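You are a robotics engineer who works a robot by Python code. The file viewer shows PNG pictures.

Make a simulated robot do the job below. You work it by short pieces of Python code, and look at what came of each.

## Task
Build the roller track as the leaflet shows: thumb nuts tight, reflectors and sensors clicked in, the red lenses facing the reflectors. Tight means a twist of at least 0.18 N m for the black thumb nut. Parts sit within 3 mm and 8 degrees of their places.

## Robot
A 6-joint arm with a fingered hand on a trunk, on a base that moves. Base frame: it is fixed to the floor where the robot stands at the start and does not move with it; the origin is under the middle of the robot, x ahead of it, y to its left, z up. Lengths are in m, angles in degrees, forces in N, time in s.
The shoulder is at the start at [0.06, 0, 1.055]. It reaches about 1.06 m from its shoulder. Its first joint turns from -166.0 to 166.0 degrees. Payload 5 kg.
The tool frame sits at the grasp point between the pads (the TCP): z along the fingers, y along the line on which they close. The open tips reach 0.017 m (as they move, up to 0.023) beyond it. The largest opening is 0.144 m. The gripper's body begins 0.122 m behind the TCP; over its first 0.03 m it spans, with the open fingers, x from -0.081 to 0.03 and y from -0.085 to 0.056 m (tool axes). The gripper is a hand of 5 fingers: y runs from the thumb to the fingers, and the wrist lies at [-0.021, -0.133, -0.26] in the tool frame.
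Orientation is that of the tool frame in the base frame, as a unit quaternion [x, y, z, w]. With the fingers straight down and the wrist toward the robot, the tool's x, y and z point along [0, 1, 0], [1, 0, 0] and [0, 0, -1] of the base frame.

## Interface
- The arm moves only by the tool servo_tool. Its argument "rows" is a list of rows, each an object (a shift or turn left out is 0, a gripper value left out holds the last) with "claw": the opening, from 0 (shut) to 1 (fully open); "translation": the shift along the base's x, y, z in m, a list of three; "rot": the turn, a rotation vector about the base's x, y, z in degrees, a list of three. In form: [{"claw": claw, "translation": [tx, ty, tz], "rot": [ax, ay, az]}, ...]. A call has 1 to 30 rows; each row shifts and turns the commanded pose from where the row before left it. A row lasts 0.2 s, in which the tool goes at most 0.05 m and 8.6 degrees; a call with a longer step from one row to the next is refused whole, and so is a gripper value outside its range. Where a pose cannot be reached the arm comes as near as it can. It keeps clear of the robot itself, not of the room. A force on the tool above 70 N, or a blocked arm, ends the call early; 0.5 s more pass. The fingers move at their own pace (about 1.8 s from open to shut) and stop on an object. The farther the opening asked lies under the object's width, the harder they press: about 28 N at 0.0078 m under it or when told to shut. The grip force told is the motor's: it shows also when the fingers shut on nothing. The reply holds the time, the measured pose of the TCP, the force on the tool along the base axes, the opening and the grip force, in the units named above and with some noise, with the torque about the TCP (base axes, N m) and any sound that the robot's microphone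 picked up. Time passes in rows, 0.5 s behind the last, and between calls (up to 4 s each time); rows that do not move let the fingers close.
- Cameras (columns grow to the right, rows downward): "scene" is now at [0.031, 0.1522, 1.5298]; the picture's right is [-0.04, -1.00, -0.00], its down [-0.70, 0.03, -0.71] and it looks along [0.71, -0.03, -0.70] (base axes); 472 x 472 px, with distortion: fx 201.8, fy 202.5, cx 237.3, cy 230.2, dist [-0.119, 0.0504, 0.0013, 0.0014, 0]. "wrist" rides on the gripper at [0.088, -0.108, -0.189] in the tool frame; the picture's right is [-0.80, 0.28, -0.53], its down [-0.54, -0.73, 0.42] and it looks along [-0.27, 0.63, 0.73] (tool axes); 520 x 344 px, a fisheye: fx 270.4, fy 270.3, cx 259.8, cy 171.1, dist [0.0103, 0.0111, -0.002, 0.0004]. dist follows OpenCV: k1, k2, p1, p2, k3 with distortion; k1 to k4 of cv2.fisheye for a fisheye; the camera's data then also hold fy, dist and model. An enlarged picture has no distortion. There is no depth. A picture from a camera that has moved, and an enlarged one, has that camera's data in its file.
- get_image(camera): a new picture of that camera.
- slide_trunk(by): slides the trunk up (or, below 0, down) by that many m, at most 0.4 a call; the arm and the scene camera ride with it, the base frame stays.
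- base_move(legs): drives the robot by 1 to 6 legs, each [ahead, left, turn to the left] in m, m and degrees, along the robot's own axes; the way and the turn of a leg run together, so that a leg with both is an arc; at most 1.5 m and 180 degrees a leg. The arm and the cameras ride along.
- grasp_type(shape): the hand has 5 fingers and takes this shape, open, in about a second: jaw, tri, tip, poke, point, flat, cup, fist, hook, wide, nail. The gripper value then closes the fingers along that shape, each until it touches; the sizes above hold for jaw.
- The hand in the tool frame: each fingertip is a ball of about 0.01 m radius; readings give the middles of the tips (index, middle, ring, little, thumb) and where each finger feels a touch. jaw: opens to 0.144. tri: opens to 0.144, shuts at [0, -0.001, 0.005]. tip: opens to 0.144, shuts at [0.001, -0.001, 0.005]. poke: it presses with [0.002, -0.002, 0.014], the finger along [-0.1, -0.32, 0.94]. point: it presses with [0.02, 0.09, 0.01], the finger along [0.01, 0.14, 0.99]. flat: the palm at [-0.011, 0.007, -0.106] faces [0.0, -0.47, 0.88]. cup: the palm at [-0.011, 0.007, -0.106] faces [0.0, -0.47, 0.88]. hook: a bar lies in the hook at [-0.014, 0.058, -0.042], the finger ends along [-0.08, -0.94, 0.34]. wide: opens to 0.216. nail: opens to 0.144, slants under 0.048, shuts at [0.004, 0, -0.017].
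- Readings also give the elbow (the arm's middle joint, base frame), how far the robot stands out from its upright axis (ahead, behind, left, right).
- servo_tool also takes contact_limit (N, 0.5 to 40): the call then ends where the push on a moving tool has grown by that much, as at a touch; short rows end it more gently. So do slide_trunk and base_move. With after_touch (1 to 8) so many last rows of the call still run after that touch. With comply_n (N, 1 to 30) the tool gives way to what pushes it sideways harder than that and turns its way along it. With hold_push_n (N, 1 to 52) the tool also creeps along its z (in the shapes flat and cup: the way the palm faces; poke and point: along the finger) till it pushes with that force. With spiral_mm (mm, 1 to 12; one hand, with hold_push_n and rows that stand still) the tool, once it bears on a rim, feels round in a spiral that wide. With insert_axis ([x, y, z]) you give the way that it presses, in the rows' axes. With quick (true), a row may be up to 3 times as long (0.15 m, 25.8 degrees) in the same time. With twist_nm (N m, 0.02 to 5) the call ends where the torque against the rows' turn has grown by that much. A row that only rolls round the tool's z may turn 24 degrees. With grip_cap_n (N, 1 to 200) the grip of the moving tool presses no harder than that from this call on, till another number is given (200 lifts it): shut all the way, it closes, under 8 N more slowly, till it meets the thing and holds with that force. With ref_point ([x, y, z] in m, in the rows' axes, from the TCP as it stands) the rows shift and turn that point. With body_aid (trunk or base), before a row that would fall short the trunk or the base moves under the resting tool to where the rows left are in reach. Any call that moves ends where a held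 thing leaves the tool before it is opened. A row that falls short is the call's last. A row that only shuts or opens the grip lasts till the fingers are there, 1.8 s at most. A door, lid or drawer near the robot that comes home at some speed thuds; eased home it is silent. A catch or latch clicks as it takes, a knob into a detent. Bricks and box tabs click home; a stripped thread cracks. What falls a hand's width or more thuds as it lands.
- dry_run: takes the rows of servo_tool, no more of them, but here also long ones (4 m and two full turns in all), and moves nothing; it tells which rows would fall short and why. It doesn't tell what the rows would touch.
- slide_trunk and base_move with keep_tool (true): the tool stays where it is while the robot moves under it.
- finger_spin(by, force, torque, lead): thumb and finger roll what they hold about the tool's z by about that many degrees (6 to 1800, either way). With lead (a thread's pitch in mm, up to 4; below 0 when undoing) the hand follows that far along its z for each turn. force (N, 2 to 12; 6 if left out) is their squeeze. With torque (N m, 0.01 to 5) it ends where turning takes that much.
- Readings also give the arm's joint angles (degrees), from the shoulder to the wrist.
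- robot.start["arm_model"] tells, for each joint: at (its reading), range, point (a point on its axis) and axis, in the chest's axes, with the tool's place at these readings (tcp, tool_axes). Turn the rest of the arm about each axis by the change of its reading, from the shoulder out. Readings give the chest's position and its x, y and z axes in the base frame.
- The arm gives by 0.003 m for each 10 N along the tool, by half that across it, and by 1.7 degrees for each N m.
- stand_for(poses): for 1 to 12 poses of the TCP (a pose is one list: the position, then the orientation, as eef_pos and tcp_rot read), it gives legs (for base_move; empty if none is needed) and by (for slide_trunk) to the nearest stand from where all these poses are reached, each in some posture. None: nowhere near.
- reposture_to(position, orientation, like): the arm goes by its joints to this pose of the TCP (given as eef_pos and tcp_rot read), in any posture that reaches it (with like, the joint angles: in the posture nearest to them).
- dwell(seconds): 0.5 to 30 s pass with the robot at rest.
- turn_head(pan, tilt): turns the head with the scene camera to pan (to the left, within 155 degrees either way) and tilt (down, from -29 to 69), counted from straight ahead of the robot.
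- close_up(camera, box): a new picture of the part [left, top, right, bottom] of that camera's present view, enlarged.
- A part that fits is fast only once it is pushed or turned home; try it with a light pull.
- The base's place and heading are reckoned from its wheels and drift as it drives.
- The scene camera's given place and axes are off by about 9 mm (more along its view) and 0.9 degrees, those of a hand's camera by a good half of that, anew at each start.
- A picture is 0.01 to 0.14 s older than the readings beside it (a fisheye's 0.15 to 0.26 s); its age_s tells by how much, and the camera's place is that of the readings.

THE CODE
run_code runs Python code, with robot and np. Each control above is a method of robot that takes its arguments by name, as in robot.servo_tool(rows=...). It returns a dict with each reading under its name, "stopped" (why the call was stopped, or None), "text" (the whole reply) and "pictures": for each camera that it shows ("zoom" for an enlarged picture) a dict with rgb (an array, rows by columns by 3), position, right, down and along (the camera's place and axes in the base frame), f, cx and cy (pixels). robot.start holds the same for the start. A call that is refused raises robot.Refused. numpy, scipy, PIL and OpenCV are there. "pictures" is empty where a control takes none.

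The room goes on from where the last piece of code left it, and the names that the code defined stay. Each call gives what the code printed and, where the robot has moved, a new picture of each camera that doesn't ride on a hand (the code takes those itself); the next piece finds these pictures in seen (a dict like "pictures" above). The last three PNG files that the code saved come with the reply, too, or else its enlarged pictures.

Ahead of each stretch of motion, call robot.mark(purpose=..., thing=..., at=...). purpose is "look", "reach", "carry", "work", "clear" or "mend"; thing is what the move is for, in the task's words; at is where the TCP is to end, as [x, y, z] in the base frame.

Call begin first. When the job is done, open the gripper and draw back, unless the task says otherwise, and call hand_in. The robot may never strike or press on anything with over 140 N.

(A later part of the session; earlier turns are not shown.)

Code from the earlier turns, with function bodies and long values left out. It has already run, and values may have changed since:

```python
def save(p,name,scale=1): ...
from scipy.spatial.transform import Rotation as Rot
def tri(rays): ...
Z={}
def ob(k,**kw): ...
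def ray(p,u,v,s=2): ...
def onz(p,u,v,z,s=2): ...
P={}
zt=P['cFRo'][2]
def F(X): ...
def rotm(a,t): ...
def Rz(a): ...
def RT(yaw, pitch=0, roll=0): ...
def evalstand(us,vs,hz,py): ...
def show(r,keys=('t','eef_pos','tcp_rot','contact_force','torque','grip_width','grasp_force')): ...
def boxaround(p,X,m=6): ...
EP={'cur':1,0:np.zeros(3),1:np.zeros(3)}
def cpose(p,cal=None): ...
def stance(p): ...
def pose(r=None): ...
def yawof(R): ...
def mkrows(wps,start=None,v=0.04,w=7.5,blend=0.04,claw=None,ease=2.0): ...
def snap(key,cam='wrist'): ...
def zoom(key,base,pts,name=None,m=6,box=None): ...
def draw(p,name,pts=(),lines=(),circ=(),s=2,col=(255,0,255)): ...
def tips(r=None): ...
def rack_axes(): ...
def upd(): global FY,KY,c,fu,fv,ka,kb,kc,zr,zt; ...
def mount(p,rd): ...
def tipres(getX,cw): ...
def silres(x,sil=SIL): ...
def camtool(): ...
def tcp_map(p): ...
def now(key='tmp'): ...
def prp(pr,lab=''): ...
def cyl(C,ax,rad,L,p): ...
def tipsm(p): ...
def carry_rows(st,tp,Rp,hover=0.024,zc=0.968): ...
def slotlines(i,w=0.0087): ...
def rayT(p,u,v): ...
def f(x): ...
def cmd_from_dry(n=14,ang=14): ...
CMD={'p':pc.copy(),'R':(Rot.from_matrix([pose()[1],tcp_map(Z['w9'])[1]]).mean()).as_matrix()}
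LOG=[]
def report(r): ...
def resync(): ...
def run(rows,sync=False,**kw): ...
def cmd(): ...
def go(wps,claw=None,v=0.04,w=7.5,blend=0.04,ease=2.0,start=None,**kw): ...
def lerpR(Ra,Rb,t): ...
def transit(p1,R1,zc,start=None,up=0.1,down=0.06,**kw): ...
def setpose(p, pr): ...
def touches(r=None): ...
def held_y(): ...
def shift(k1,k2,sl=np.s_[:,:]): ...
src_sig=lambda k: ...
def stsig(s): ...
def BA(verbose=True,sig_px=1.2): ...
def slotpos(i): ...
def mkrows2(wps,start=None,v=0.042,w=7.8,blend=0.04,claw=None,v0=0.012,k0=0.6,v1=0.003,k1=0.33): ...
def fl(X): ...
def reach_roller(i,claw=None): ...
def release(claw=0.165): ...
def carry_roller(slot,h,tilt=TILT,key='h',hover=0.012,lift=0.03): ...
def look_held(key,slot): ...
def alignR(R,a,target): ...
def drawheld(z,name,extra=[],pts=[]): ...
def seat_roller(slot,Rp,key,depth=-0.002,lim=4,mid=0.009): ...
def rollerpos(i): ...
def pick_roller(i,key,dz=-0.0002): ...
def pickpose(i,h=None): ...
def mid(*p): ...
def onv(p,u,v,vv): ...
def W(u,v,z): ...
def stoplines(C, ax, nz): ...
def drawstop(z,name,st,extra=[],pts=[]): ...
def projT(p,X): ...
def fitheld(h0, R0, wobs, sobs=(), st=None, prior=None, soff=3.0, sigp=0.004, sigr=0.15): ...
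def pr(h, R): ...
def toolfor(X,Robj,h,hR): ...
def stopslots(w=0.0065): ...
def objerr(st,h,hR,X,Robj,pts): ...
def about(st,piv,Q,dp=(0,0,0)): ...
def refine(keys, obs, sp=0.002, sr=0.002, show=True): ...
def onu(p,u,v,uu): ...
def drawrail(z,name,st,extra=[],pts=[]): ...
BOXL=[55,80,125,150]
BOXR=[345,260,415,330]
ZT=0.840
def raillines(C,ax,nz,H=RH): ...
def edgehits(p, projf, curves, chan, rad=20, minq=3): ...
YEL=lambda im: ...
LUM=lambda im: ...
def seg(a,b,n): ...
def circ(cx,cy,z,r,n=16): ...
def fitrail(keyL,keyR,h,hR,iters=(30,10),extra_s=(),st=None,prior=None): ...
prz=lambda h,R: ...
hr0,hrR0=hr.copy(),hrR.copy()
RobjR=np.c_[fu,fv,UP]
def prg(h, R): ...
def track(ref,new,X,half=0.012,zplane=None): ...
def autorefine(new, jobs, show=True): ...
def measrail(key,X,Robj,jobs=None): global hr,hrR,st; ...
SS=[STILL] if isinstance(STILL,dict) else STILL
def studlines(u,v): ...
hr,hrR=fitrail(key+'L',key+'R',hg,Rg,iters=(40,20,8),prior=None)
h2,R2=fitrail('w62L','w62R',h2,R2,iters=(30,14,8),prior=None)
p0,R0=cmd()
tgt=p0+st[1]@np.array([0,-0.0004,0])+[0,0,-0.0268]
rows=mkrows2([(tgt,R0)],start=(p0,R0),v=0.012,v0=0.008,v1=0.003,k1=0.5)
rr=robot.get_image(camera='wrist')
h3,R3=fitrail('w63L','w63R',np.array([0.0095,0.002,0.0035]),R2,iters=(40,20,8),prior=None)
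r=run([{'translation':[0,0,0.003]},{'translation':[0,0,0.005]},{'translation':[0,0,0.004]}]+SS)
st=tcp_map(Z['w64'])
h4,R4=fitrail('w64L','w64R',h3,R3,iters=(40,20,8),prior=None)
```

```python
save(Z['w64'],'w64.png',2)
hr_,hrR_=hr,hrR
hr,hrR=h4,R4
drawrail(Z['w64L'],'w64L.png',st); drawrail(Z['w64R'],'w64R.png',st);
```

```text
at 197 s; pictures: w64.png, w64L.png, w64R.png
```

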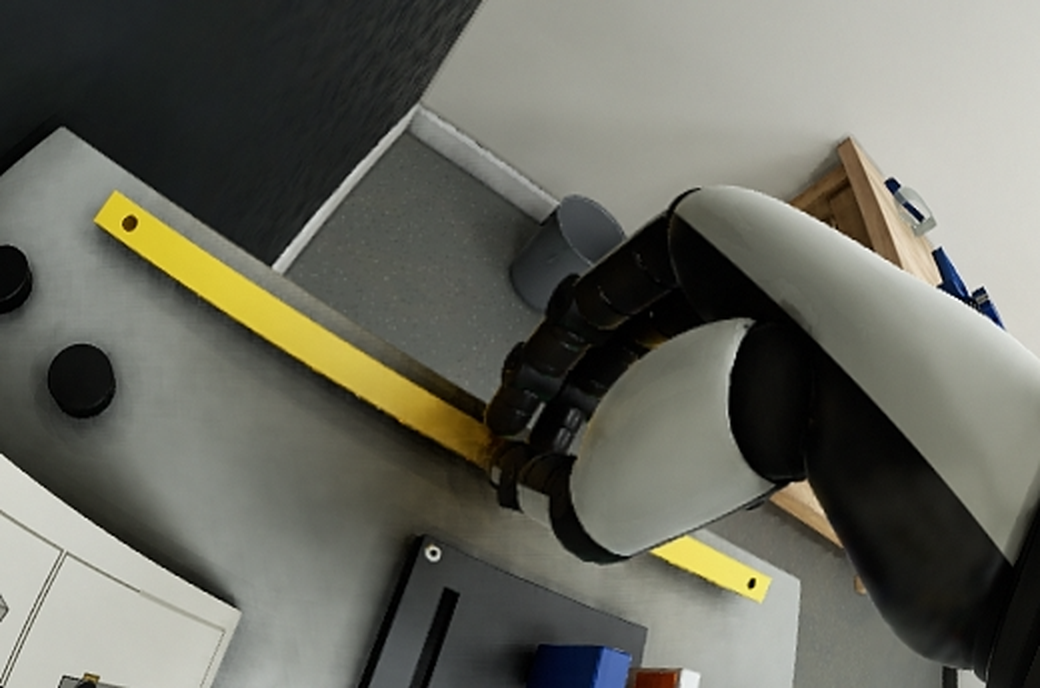

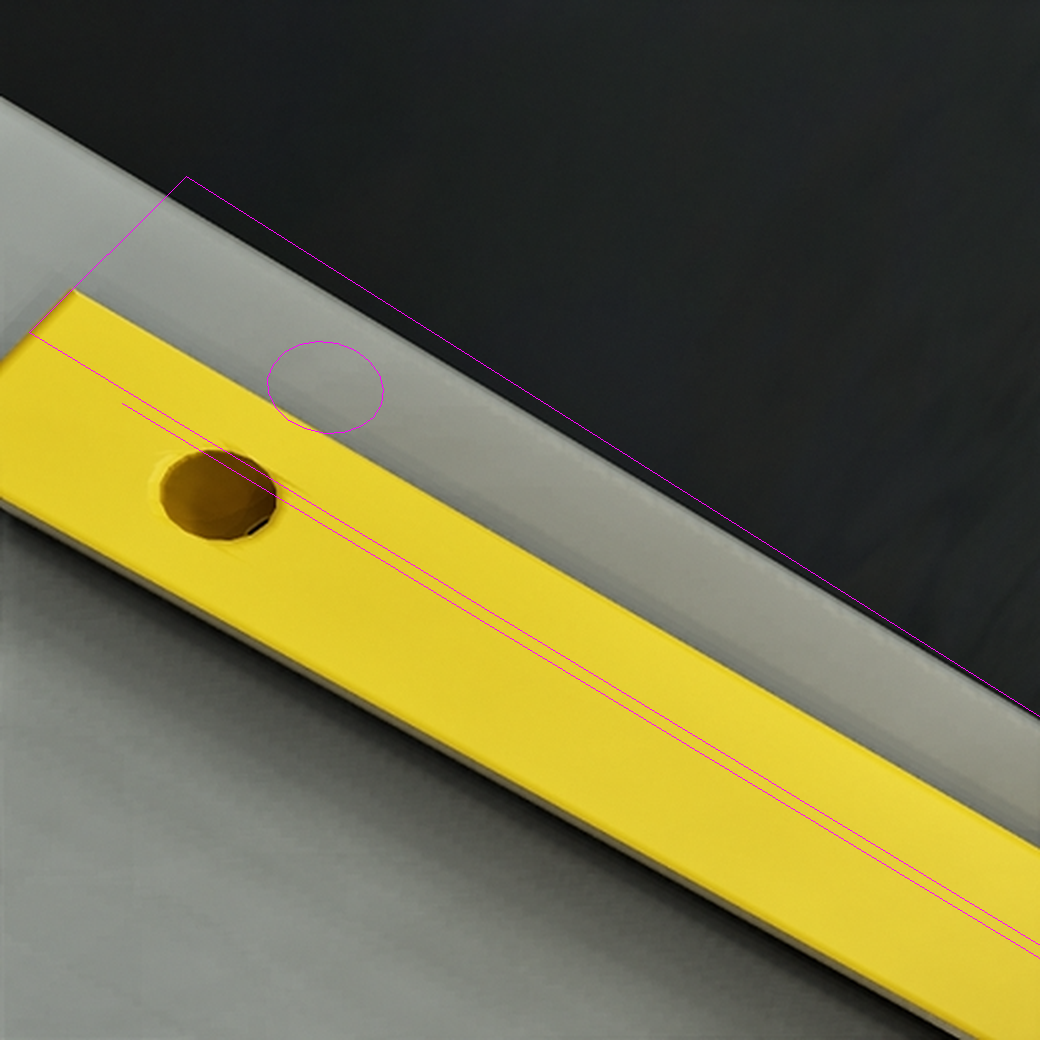

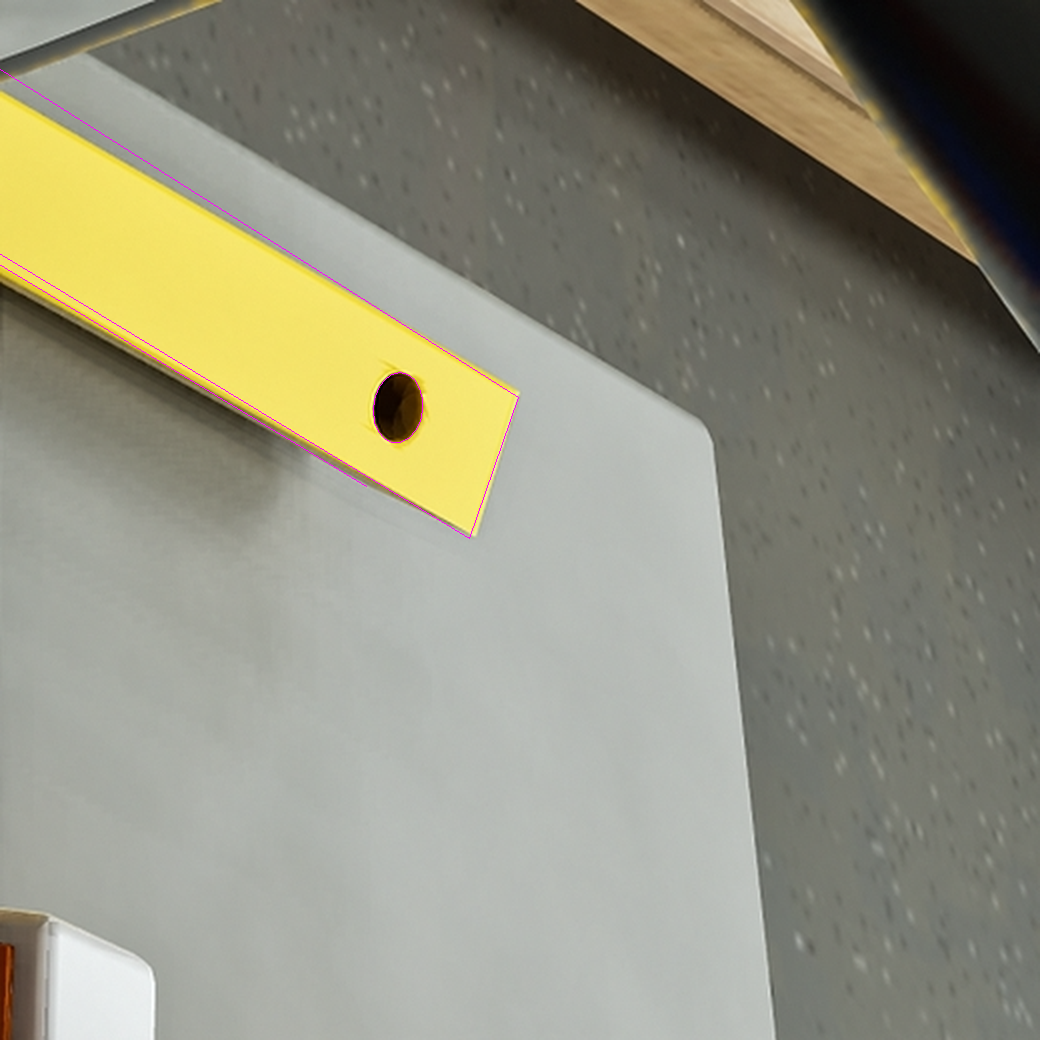

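```python
for l in LOG[-25:]:
    if l[0][2]<0.875: print(l[0],np.round(l[1],1),np.round(l[3],2))
robot.mark(purpose='mend',thing='yellow rail',at=fl(CMD['p']+[0,0,-0.006]))
r=run([{'translation':[0,0,-0.002]}]*3,contact_limit=3)
r=run([{'claw':0.24},{'claw':0.24}]+SS)
print(r['fingertips'])
snap('w65'); save(Z['w65'],'w65.png',2)
zoom('w65L','w65',None,box=BOXL); zoom('w65R','w65',None,box=BOXR)
st=tcp_map(Z['w65'])
hr,hrR=fitrail('w65L','w65R',np.array([0.0100,0.0,st[0][2]-0.8545]),R2,iters=(60,30,14,8),prior=None)
print(hr, np.degrees(Rot.from_matrix(hrR@hrR0.T).as_rotvec()))
drawrail(Z['w65L'],'w65L.png',st); drawrail(Z['w65R'],'w65R.png',st);
```

```text
[0.7331 0.16   0.8736] [ 0.8  0.8 -1.4] [-0.07  0.09 -0.26]
[0.7318 0.1588 0.8575] [-0.6  0.9 -1.3] [-0.07  0.09 -0.26]
[0.7313 0.1592 0.8573] [-1.1  1.3 -1.5] [-0.07  0.09 -0.26]
[ 0.6786 -0.3202  0.8578] [-0.7  0.9 -0.4] [ 0.09 -0.35 -0.17]
[ 0.6789 -0.3222  0.8576] [-0.4 -1.1 -0.6] [ 0.09 -0.35 -0.17]
[ 0.6794 -0.3207  0.8699] [ 0.1  0.4 -0.3] [ 0.09 -0.35 -0.17]
t 198.6 p [ 0.6779 -0.3219  0.8646] yaw -99.1 err [-1.4 -0.8  0.4] [0.13 0.22 0.05] F [0.8, -0.6, 0.0] T [0.01, -0.05, 0.03] w 0.0145 g 22.9 ['touch: [[0.0101, 0.005, 0.0061], [-0.0122, 0.0072, 0.0092], -, -, [-0.0042, -0.0075, 0.0129]]']
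t 199.9 p [ 0.6779 -0.3219  0.8648] yaw -99.1 err [-1.4 -0.8  0.6] [0.14 0.33 0.05] F [0.2, -0.1, 1.1] T [0.0, -0.01, -0.01] w 0.0359 g 0.0 ['mean force: [-0.04, -0.03, -0.12]']
[[0.0117, 0.0271, 0.0058], [-0.0131, 0.0268, 0.0049], [-0.0354, -0.01, -0.0789], [-0.052, -0.0121, -0.0879], [-0.0003, -0.0289, 0.004]]
n 37 rms 1.5 max 3.0 sd [0.8266 0.2189 0.4008] [0.3668 0.3001 0.1635]
[0.0195 0.0025 0.0151] [-27.4352  -3.2544   0.2133]
at 200 s; pictures: scene, w65.png, w65L.png, w65R.png
```

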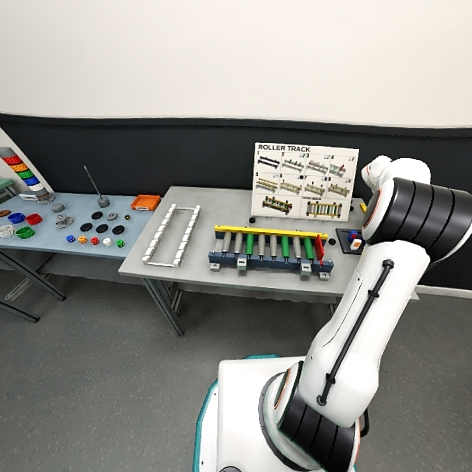

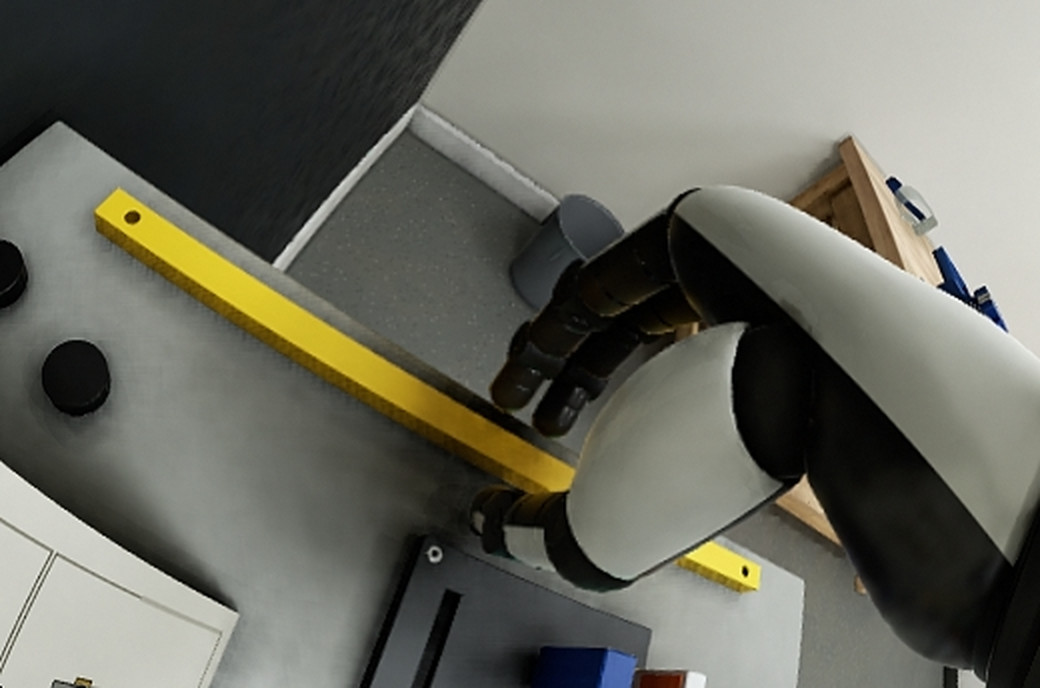

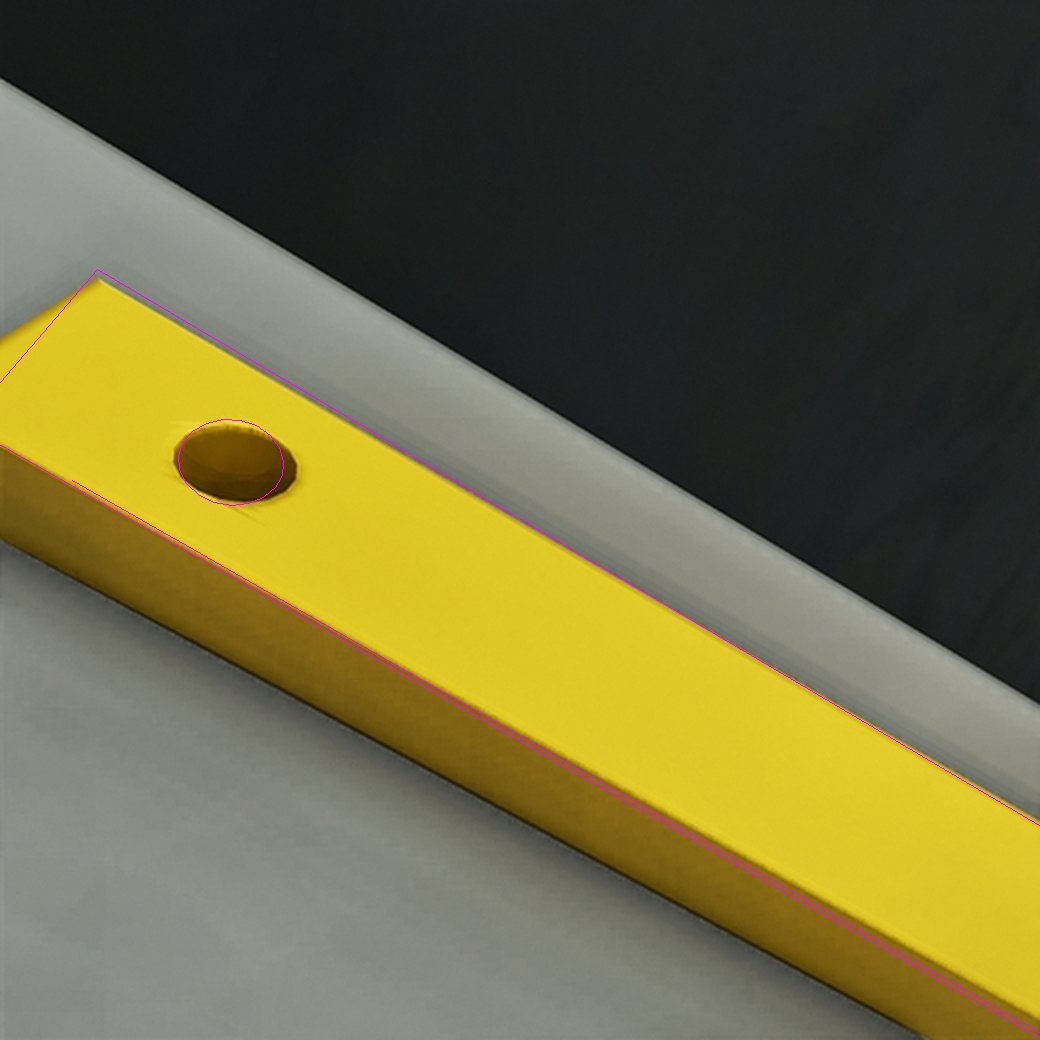

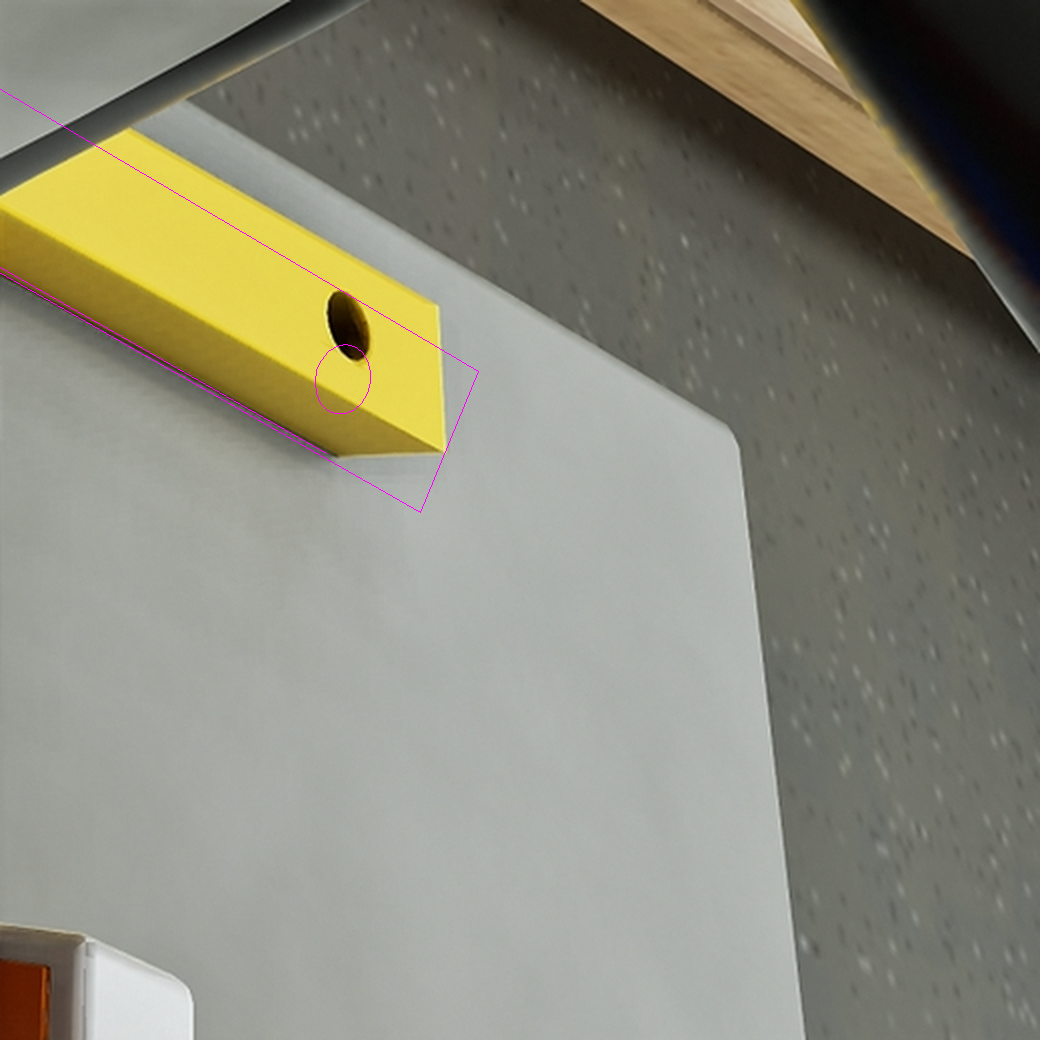

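```python
def railinit(key,uvL,uvR):
    A=onz(Z[key+'L'],*uvL,0.8545); B=onz(Z[key+'R'],*uvR,0.8545); ax=(B-A)/np.linalg.norm(B-A)
    Ro=np.column_stack([ax,np.cross([0,0,1.],ax),[0,0,1.]]); print(F(A),F(B),np.linalg.norm(B-A))
    return st[1].T@((A+B)/2-st[0]), st[1].T@Ro
try:
    h_,R_=railinit('w65',(235,463),(348,325))
    hr,hrR=fitrail('w65L','w65R',h_,R_,iters=(20,14,8),prior=None)
    print(hr, np.degrees(Rot.from_matrix(hrR@hrR0.T).as_rotvec()))
except Exception as e: print(e)
```

```text
[451.8556 342.1938 -46.0135] [455.4479 -26.0838 -46.0135] 0.3682950919340088
n 63 rms 0.3 max 0.7 sd [0.3225 0.0943 0.1802] [0.3174 0.1238 0.0676]
[0.0104 0.0032 0.0105] [-0.3361  0.4249 -1.7648]
at 200 s; pictures: none, as the robot has not moved
```

```python
robot.mark(purpose='mend',thing='yellow rail',at=fl(CMD['p']+[0,0,-0.006]))
d=st[1]@np.array([0,0.0030,0]); d[2]=-0.0060
rows=[{'translation':fl(d*np.array([0.6,0.6,0.35])),'rot':[0,0,1.0]},{'translation':fl(d*np.array([0.4,0.4,0.4])),'rot':[0,0,0.7]},{'translation':fl(d*np.array([0,0,0.25]))}]
r=run(rows+SS)
snap('w66'); zoom('w66L','w66',None,box=BOXL); zoom('w66R','w66',None,box=BOXR)
st=tcp_map(Z['w66'])
hr,hrR=fitrail('w66L','w66R',np.array([0.0104,0.0002,0.0045]),R2,iters=(30,14,8),prior=None)
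print(hr, np.degrees(Rot.from_matrix(hrR@hrR0.T).as_rotvec()))
```

```text
t 200.9 p [ 0.6779 -0.3247  0.8578] yaw -97.2 err [-0.9 -0.6 -0.4] [0.35 0.09 0.19] F [0.2, -0.2, 0.6] T [0.01, 0.01, 0.02] w 0.0359 g 0.1 []
n 65 rms 0.33 max 0.8 sd [0.3141 0.0932 0.1588] [0.3055 0.1144 0.0642]
[0.01   0.0003 0.0045] [-0.4893  0.2184  0.0383]
at 201 s; pictures: scene, 714_zoom.png, 715_zoom.png
```

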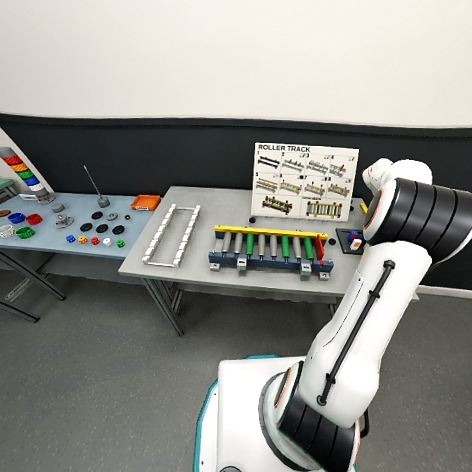

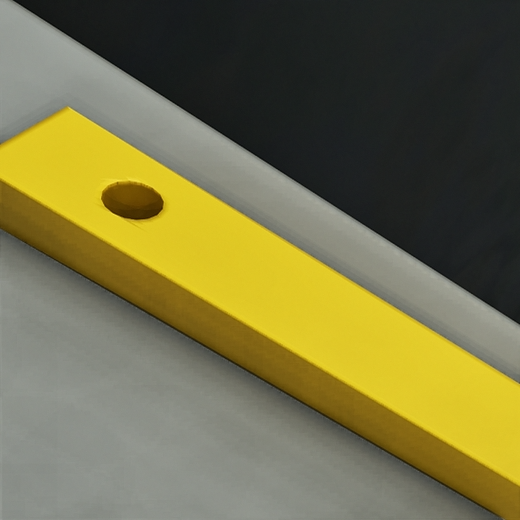

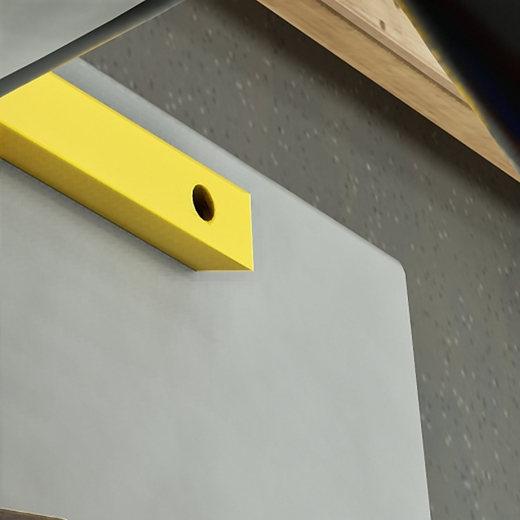

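```python
r=run([{'claw':0.0},{'claw':0.0}],grip_cap_n=16)
print(r['fingertips'])
snap('w67'); zoom('w67L','w67',None,box=BOXL); zoom('w67R','w67',None,box=BOXR); zoom('w67G','w67',None,box=[225,190,305,270],name='w67G.png')
st=tcp_map(Z['w67'])
hr,hrR=fitrail('w67L','w67R',hr,hrR,iters=(30,14,8),prior=None)
print(hr, np.degrees(Rot.from_matrix(hrR@hrR0.T).as_rotvec()))
```

```text
t 202.6 p [ 0.678  -0.3246  0.8582] yaw -97.2 err [-0.8 -0.5 -0. ] [0.35 0.09 0.19] F [0.3, -0.7, 1.2] T [-0.04, 0.03, 0.01] w 0.0114 g 15.8 ['mean force: [0.07, 0.03, -0.04]', 'touch: [[0.012, 0.0071, 0.0048], [-0.0136, 0.0066, 0.0043], -, -, [-0.0003, -0.0094, 0.0046]]']
[[0.0119, 0.0137, 0.0054], [-0.0124, 0.0137, 0.0055], [-0.035, -0.0108, -0.0842], [-0.0508, -0.0094, -0.0921], [-0.0004, -0.0181, 0.0036]]
n 64 rms 0.34 max 0.8 sd [0.3238 0.0964 0.1671] [0.3041 0.1192 0.0657]
[ 0.0099 -0.0017  0.0041] [0.6263 0.1735 0.2066]
at 203 s; pictures: scene, w67G.png
```

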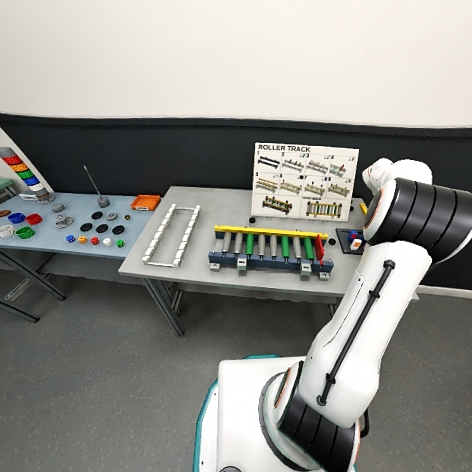

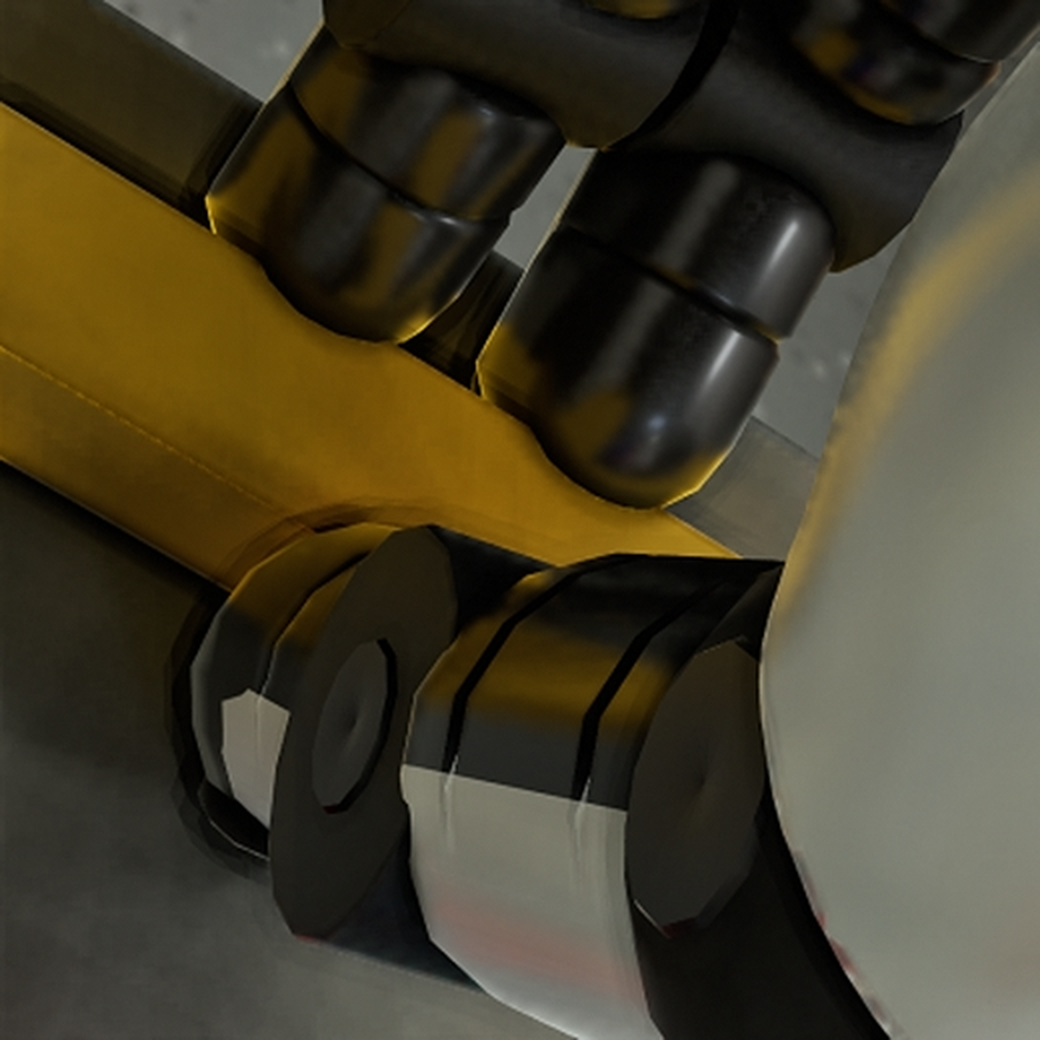

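```python
robot.mark(purpose='carry',thing='yellow rail',at=fl(W(0.010,-0.056,0.918)))
r=run([{'translation':[0,0,0.003]},{'translation':[0,0,0.005]},{'translation':[0,0,0.007]}]+SS)
print(r['fingertips'])
snap('w68'); zoom('w68L','w68',None,box=BOXL); zoom('w68R','w68',None,box=BOXR)
st=tcp_map(Z['w68'])
hr,hrR=fitrail('w68L','w68R',hr,hrR,iters=(40,20,8),prior=None)
print(hr, np.degrees(Rot.from_matrix(hrR@hrR0.T).as_rotvec()))
drawrail(Z['w68L'],'w68L.png',st); drawrail(Z['w68R'],'w68R.png',st);
```

```text
t 203.6 p [ 0.6804 -0.3259  0.8729] yaw -97.2 err [ 1.6 -1.8 -0.3] [ 0.23 -0.01  0.19] F [-0.4, -0.3, -0.1] T [0.01, 0.01, 0.0] w 0.0105 g 15.7 ['touch: [[0.0113, 0.0055, 0.0066], [-0.012, 0.0054, 0.0052], -, -, [-0.0001, -0.0097, 0.004]]']
[[0.0119, 0.0137, 0.0054], [-0.0117, 0.013, 0.0049], [-0.0356, -0.0073, -0.0912], [-0.0517, -0.0077, -0.1002], [-0.0004, -0.0181, 0.0036]]
n 65 rms 0.3 max 0.8 sd [0.3195 0.0942 0.1587] [0.3037 0.1163 0.0645]
[ 0.0095 -0.0017  0.0045] [ 0.9489 -0.4012  0.8419]
at 204 s; pictures: scene, w68L.png, w68R.png
```

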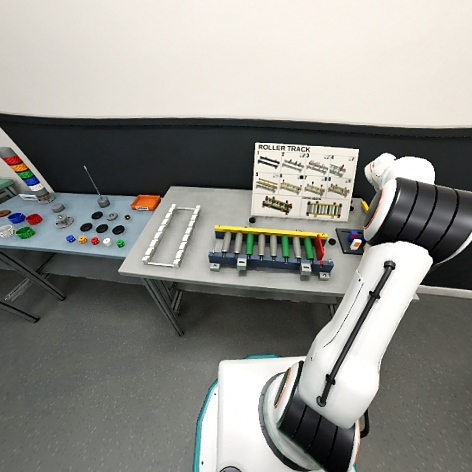

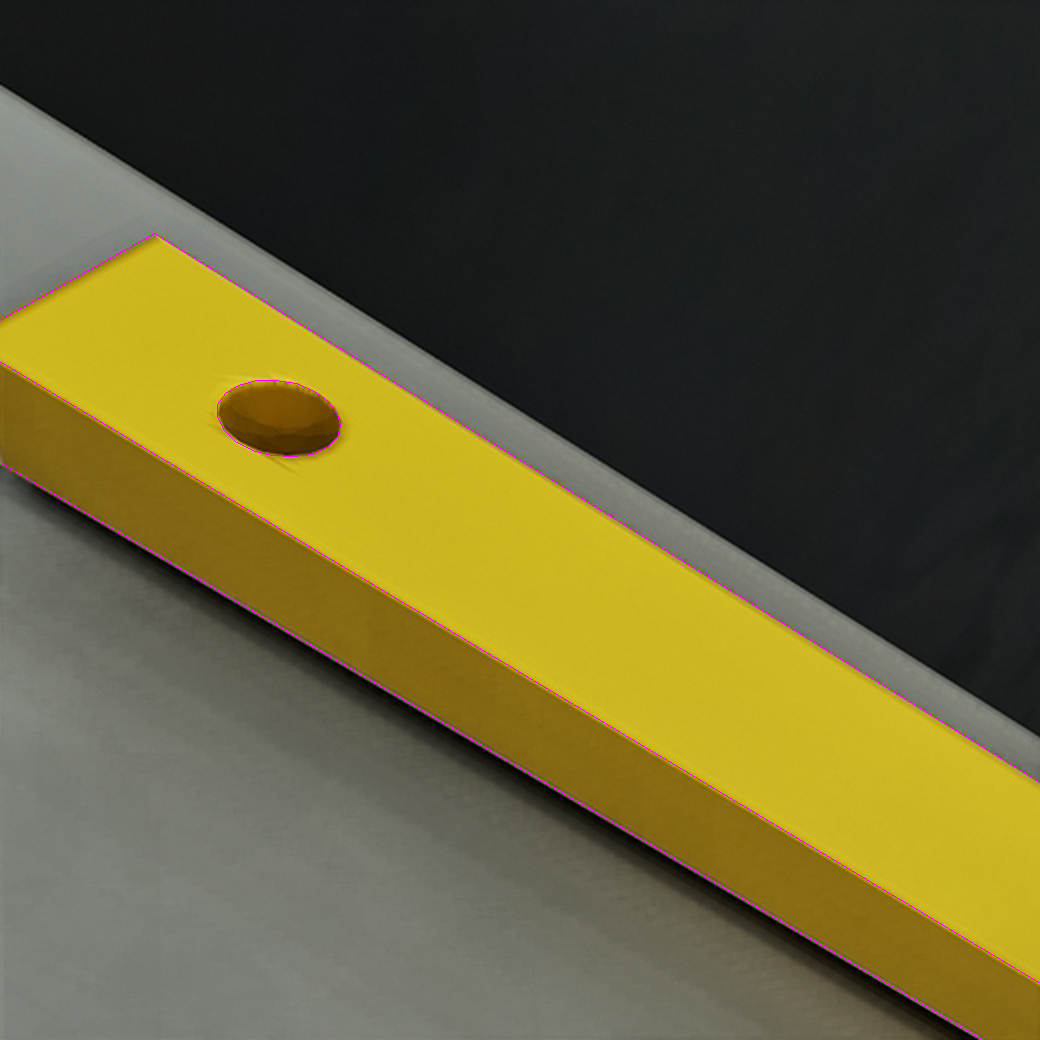

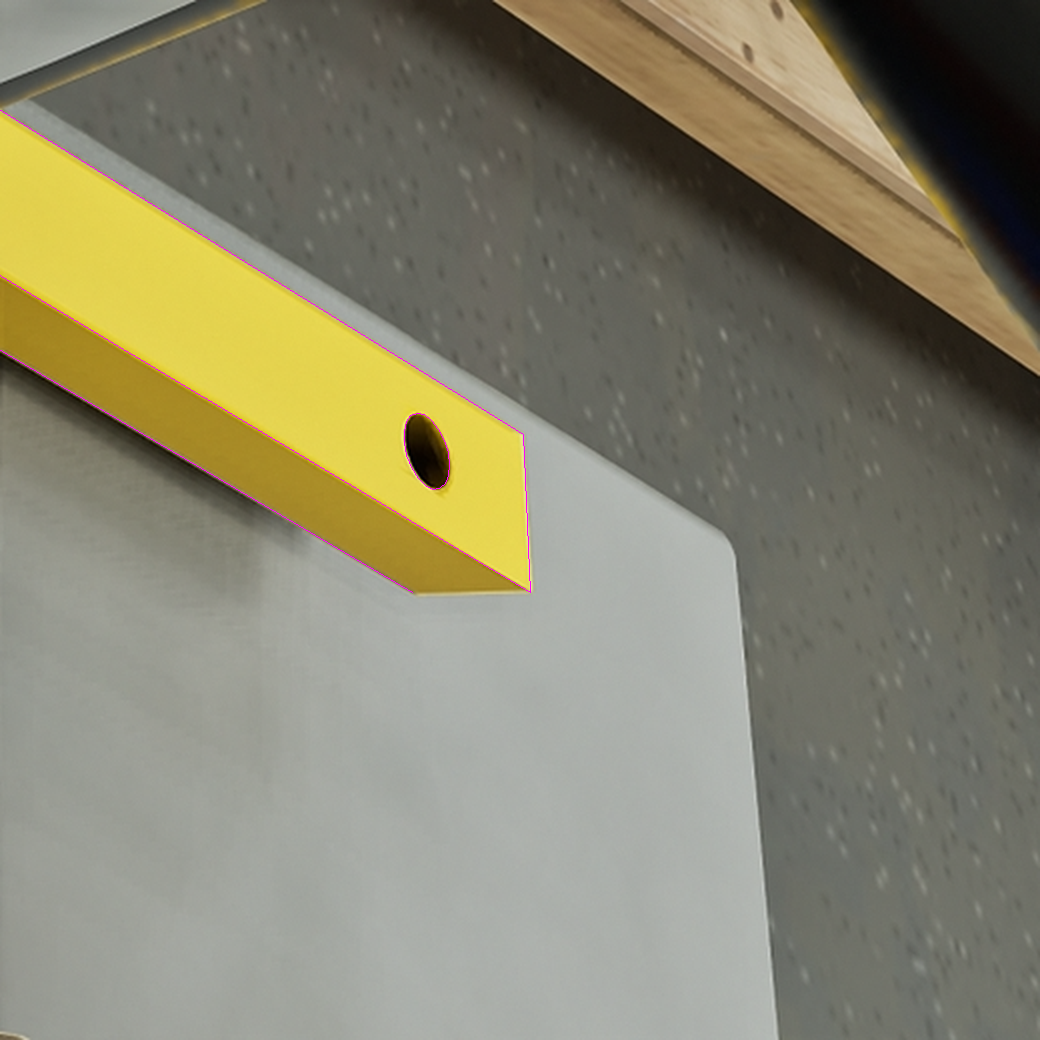

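```python
railF=W(0,-0.0561,zt+0.014)
hr2_0,hrR2_0=hr.copy(),hrR.copy()
tp,Rp=toolfor(railF,RobjR,hr,hrR); print(F(tp),yawof(Rp),Rp[:,2])
p0,R0=cmd()
wps=[(W(0.452,0.135,0.965),R0),(W(0.40,0.02,0.975),RT(-80)),(W(0.15,-0.045,0.975),RT(-20)),(tp+[0,0,0.055],Rp),(tp+[0,0,0.029],Rp)]
rows=mkrows2(wps,start=(p0,R0),v=0.036,w=6.5,blend=[0.05,0.08,0.08,0.02],v0=0.008,k0=0.4,v1=0.003,k1=0.3); print(len(rows))
# clearance of the rail to the leaflet
p,R=p0.copy(),R0.copy(); worst=9
for row in rows:
    p=p+np.array(row['translation']); R=Rot.from_rotvec(np.radians(row['rot'])).as_matrix()@R
    for s in np.linspace(-0.2,0.2,21):
        X=p+R@(hr+hrR@np.array([s,0,-0.014])); u,v,_=F(X)/1000
        vl=0.225+(X[2]-0.84)/0.26*0.145
        worst=min(worst,max(u-0.355,vl-v) if u>-0.1 else 9)
print('leaflet clearance',worst)
t=robot.dry_run(rows=rows[:30])['text']; print(t)
if worst>0.03 and 'every row is in reach' in t:
    r=run(rows+SS)
    snap('w69'); zoom('w69L','w69',None,box=BOXL); zoom('w69R','w69',None,box=BOXR); st=tcp_map(Z['w69'])
    hr,hrR=fitrail('w69L','w69R',hr,hrR,iters=(40,20,8),prior=None)
    print(hr, np.degrees(Rot.from_matrix(hrR@hrR0.T).as_rotvec()))
    print(objerr(st,hr,hrR,railF,RobjR,[(-184,0,-14),(184,0,-14)]))
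    save(Z['w69'],'w69.png',2)
    drawrail(Z['w69L'],'w69L.png',st,extra=studlines(-184,-56.1)); drawrail(Z['w69R'],'w69R.png',st,extra=studlines(184,-56.1))
```

```text
[  9.5422 -54.2239  18.3649] -7.124143555722091 [-0.0008  0.0114 -0.9999]
26
leaflet clearance 0.0314384440463667
would fall short: row 16, 17, 18, 19, 20, 21, 22, 23 (row 16: the arm would meet the robot's body; short by 0.008 m and 2.0 degrees; the last pose is in reach with the trunk moved by -0.3 m; with body_aid the robot looks for a place from which the rows are in reach)
fingertips at the last pose, as now bent (base frame): [[0.556, 0.152, 0.942], [0.552, 0.128, 0.943], [0.529, 0.106, 1.04], [0.526, 0.09, 1.048], [0.522, 0.144, 0.944]]
at 204 s; pictures: scene
```

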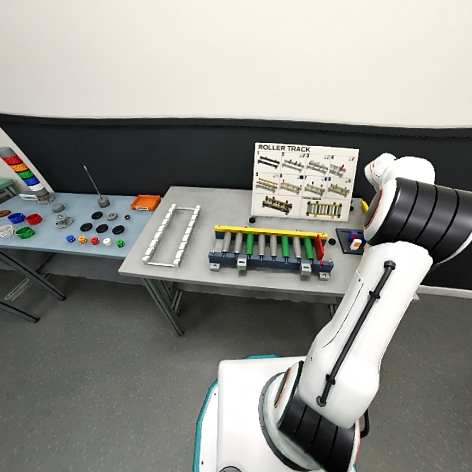

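```python
def dry(poses,start=None,full=False):
    p,R=start or cmd(); rows=[]
    for q,Q in poses:
        rows.append({'translation':fl(np.array(q)-p),'rot':fl(np.degrees(Rot.from_matrix(Q@R.T).as_rotvec()))}); p,R=np.array(q),Q
    t=robot.dry_run(rows=rows)['text']; return t if full else t.split('\n')[0]
via=[(W(0.452,0.135,0.965),cmd()[1]),(W(0.30,0.05,0.975),RT(-50))]
for v in (-0.054,-0.04,-0.02):
  for z in (0.919,0.935,0.95,0.965,0.98):
    print(v,z,dry(via+[(W(0.01,0.03,z),Rp),(W(0.01,v,z),Rp)])[:170])
```

```text
-0.054 0.919 would fall short: row 4 (row 4: the arm would meet the robot's body; short by 0.023 m and 0.0 degrees; the last pose is in reach with the trunk moved by 0.05 m; with body
-0.054 0.935 would fall short: row 4 (row 4: the arm would meet the robot's body; short by 0.026 m and 0.0 degrees; the last pose is in reach with the trunk moved by -0.3 m; with body
-0.054 0.95 would fall short: row 4 (row 4: the arm would meet the robot's body; short by 0.029 m and 0.0 degrees; the last pose is in reach with the trunk moved by -0.3 m; with body
-0.054 0.965 would fall short: row 4 (row 4: the arm would meet the robot's body; short by 0.03 m and 0.0 degrees; the last pose is in reach with the trunk moved by 0.1 m; with body_a
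-0.054 0.98 would fall short: row 4 (row 4: the arm would meet the robot's body; short by 0.032 m and 0.0 degrees; the last pose is in reach with the trunk moved by 0.1 m; with body_
-0.04 0.919 would fall short: row 4 (row 4: the arm would meet the robot's body; short by 0.009 m and 0.0 degrees; the last pose is in reach with the trunk moved by 0.05 m; with body
-0.04 0.935 would fall short: row 4 (row 4: the arm would meet the robot's body; short by 0.012 m and 0.0 degrees; the last pose is in reach with the trunk moved by 0.05 m; with body
-0.04 0.95 would fall short: row 4 (row 4: the arm would meet the robot's body; short by 0.015 m and 0.0 degrees; the last pose is in reach with the trunk moved by 0.05 m; with body
-0.04 0.965 would fall short: row 4 (row 4: the arm would meet the robot's body; short by 0.017 m and 0.0 degrees; the last pose is in reach with the trunk moved by 0.05 m; with body
-0.04 0.98 would fall short: row 4 (row 4: the arm would meet the robot's body; short by 0.018 m and 0.0 degrees; the last pose is in reach with the trunk moved by 0.05 m; with body
-0.02 0.919 every row is in reach
-0.02 0.935 every row is in reach
-0.02 0.95 every row is in reach
-0.02 0.965 every row is in reach
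-0.02 0.98 every row is in reach
at 204 s; pictures: scene
```

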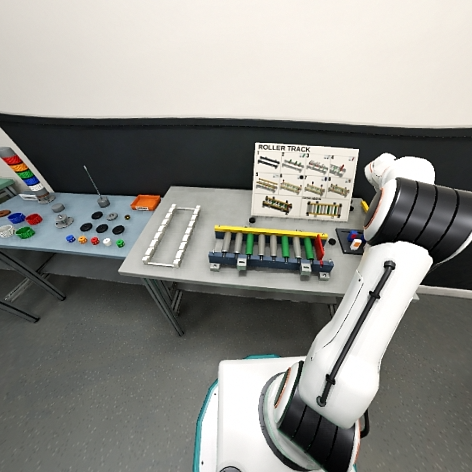

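```python
for k in P: print(k, np.round(F(P[k]),1), end=' | ')
print()
print(EP)
print([ (k,Z[k]['ep']) for k in Z if k.startswith('s')])
snap('s70','scene'); zoom('s70z','s70',None,box=[300,130,400,260],name='s70z.png'); save(Z['w68'],'w68.png',2)
```

```text
cBLi [-199.7   48.1    0. ] | cBLo [-200.    63.9   -0.1] | cBRi [200.   48.1  -0.1] | cBRo [200.1  63.7   0.1] | cFRi [200.  -48.4   0. ] | cFRo [199.7 -64.1   0. ] | footR [195.8 -84.  -58.6] | kBLo [-434.8  234.8  -34. ] | kBRi [-320.5  234.7  -33.8] | kBRo [-304.7  235.3  -34.2] | kFLi [-418.7  -84.9  -34.1] | kFLo [-434.6  -85.1  -34.1] | kFRi [-320.7  -85.2  -33.9] | kFRo [-304.7  -85.1  -34.1] | kFRob [-304.6  -85.2  -58.9] | nutA [244.3  89.7 -45.8] | nutB [-69.5 179.8 -45.9] | nutC [383.8 314.  -45.9] | nutD [395.9 372.  -45.8] | r1holeL [-208.2  134.   -46.1] | r1holeR [159.9 132.2 -46.1] | r2holeF [453.  341.7 -46. ] | r2holeN [445.9 -26.5 -46. ] | redTL [296.3 152.2  -7.1] | redTR [384.  151.9  -7. ] | screwFL [-180.   -74.9  -35.9] | screwFR [179.9 -75.  -36.1] | sockBL [-90.   78.8   0.3] | sockBR [110.   78.8   0.1] | sockFL [-90.4 -79.    0.3] | sockFR [109.7 -79.2   0.2] | studBL [-184.    56.    19.9] | studBR [184.1  56.1  19.8] | studFL [-184.   -56.    20.1] | studFR [183.9 -56.1  19.8] | trayFL [276.3  39.5 -48.9] | trayFR [402.3  41.3 -48.9] | trayscrew [284.1  47.  -48.6] | cFLi [-200.   -48.1   -0.1] | cFLo [-199.9  -63.8   -0.1] | refL [314.9  56.9  -1.8] | refR [365.   56.9  -1.7] | senL [315.1  99.9  -1.5] | senR [365.3  99.9  -1.5] | 
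{'cur': 1, 0: array([-0.0021,  0.0016,  0.005 ]), 1: array([0., 0., 0.])}
[('s0R', 0), ('s0L', 0), ('s0T', 0), ('s0T2', 0), ('s0T3', 0), ('s0K', 0), ('s0K1', 0), ('s0K2', 0), ('s0', 0), ('s1', 1), ('s1L', 1), ('s1R', 1), ('s1K', 1), ('s2', 1), ('s2h', 1), ('s2L', 1), ('s2R', 1), ('s2K', 1), ('s3', 1), ('s3h', 1), ('s9', 1), ('s9a', 1), ('s14', 1), ('s14a', 1), ('sw16', 1), ('sw16a', 1), ('sw19', 1), ('sw19a', 1), ('sw22', 1), ('sw22a', 1), ('sw23', 1), ('sw23a', 1), ('s25', 1), ('s25a', 1), ('sw30', 1), ('sw30a', 1), ('sw32', 1), ('sw32a', 1), ('sw33', 1), ('sw33a', 1), ('sw36', 1), ('sw36a', 1), ('sw37', 1), ('sw37a', 1), ('s38', 1), ('s38a', 1), ('sw40', 1), ('sw40a', 1), ('sw41', 1), ('sw41a', 1), ('s42', 1), ('s42a', 1), ('s43', 1), ('s45', 1), ('s45a', 1), ('s46', 1), ('s46a', 1), ('s47', 1), ('s47a', 1), ('s48', 1), ('s48a', 1), ('s49', 1), ('s49a', 1), ('s50', 1), ('s50a', 1), ('s51', 1), ('s51a', 1), ('s52', 1), ('s52a', 1), ('s54', 1), ('s54L', 1), ('s62', 1), ('s62z', 1)]
at 204 s; pictures: s70z.png, w68.png
```

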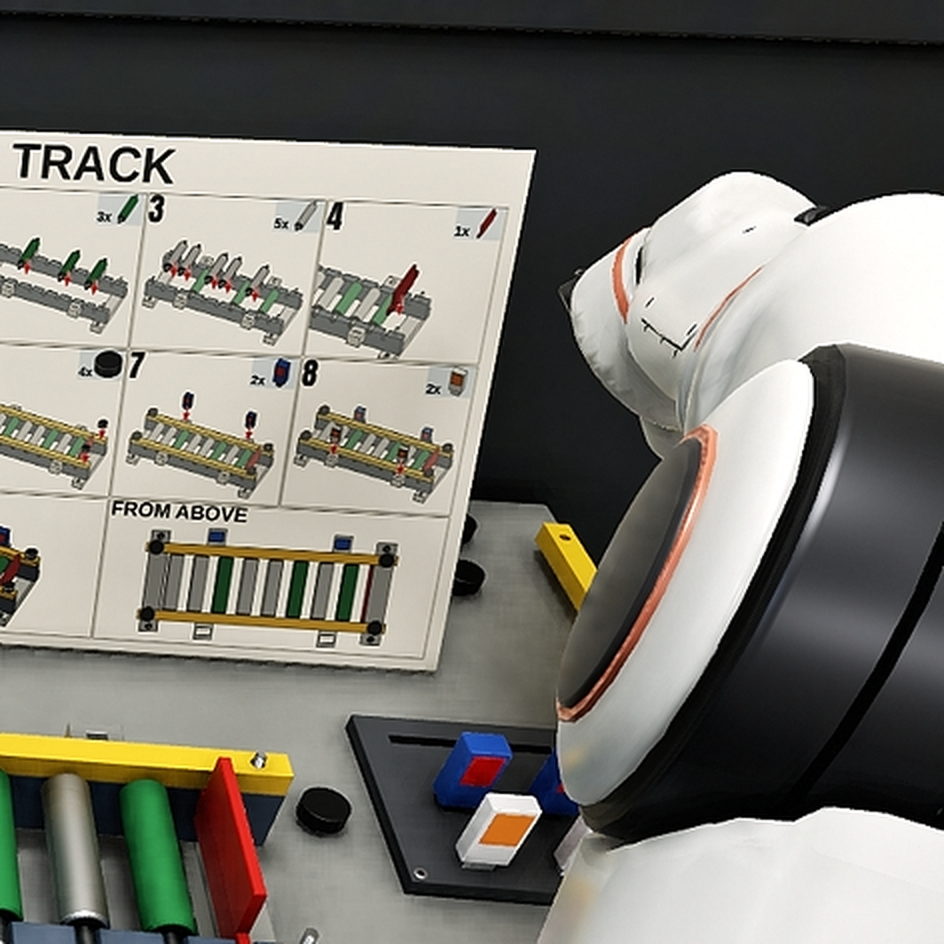

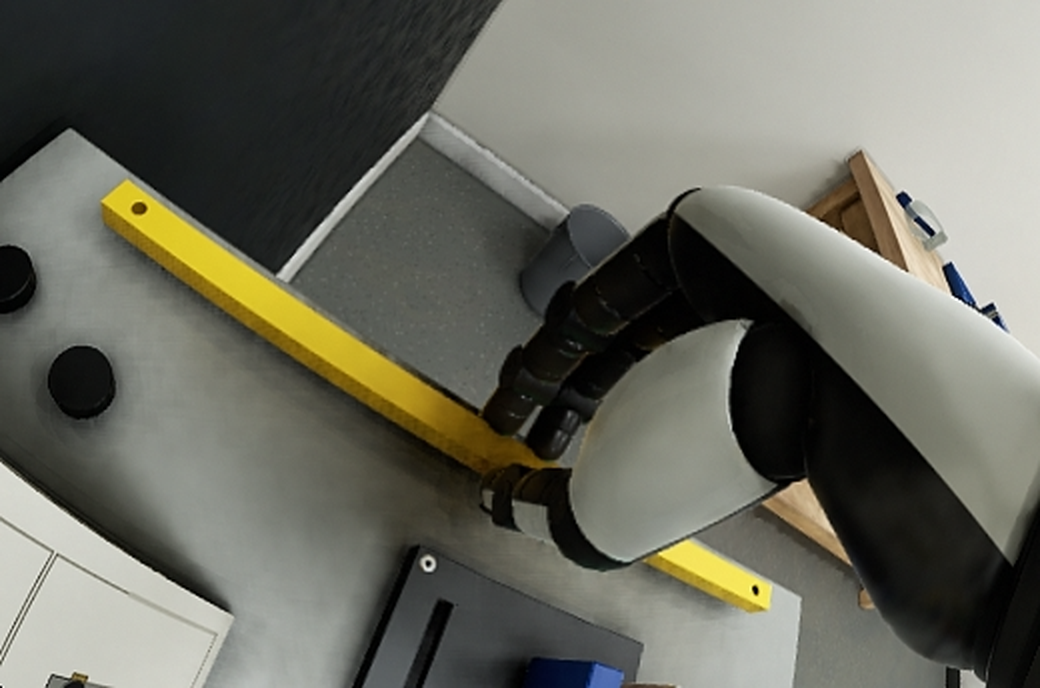

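```python
LB=tri([ray(Z['s70z'],437,669),ray(Z['w68'],233,617)]); print('bottom right',F(LB[0]),LB[1:])
o,d1=ray(Z['w68'],233,617); _,d2=ray(Z['w68'],2,461); n=np.cross(d1,d2); n/=np.linalg.norm(n)
os_,ds=ray(Z['s70z'],535,151); LT=os_+ds*((o-os_)@n)/(ds@n); print('top right',F(LT),LT[2], 'len',np.linalg.norm(LT-LB[0]))
print('table BR',F(onz(Z['w68'],70,129,ZT)),'table back edge',F(onz(Z['w68'],0,184,ZT)),'table FR',F(onz(Z['w68'],800,594,ZT)))
print('wall corner on floor',F(onz(Z['w68'],430,112,0.0)),F(onz(Z['w68'],290,282,0.0)),F(onz(Z['w68'],555,222,0.0)),'bin',F(onz(Z['w68'],540,305,0)))
print('camera now',F(cpose(Z['w68'])[0]),cpose(Z['w68'])[0][2])
print(F(onz(Z['s62z'],305,305,0.843)),F(onz(Z['s62z'],940,345,0.843)))
```

```text
bottom right [342.6506 221.2033 -52.6657] ([np.float64(0.0003333440074503147), np.float64(0.0003333440074504236)],)
top right [342.9347 374.278  203.9189] 1.104432414116457 len 0.2987768242660817
table BR [479.9122 425.2364 -60.5135] table back edge [431.9346 425.4799 -60.5135] table FR [ 483.4709 -128.5884  -60.5135]
wall corner on floor [1849.2956  452.9536 -900.5135] [1007.7909  424.6111 -900.5135] [1762.0694  -97.6506 -900.5135] bin [1404.5189 -155.5292 -900.5135]
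camera now [343.9197 234.8956 161.3422] 1.0618556754638562
[-75.7768 224.0855 -57.5135] [339.0716 227.9793 -57.5135]
at 204 s; pictures: none, as the robot has not moved
```

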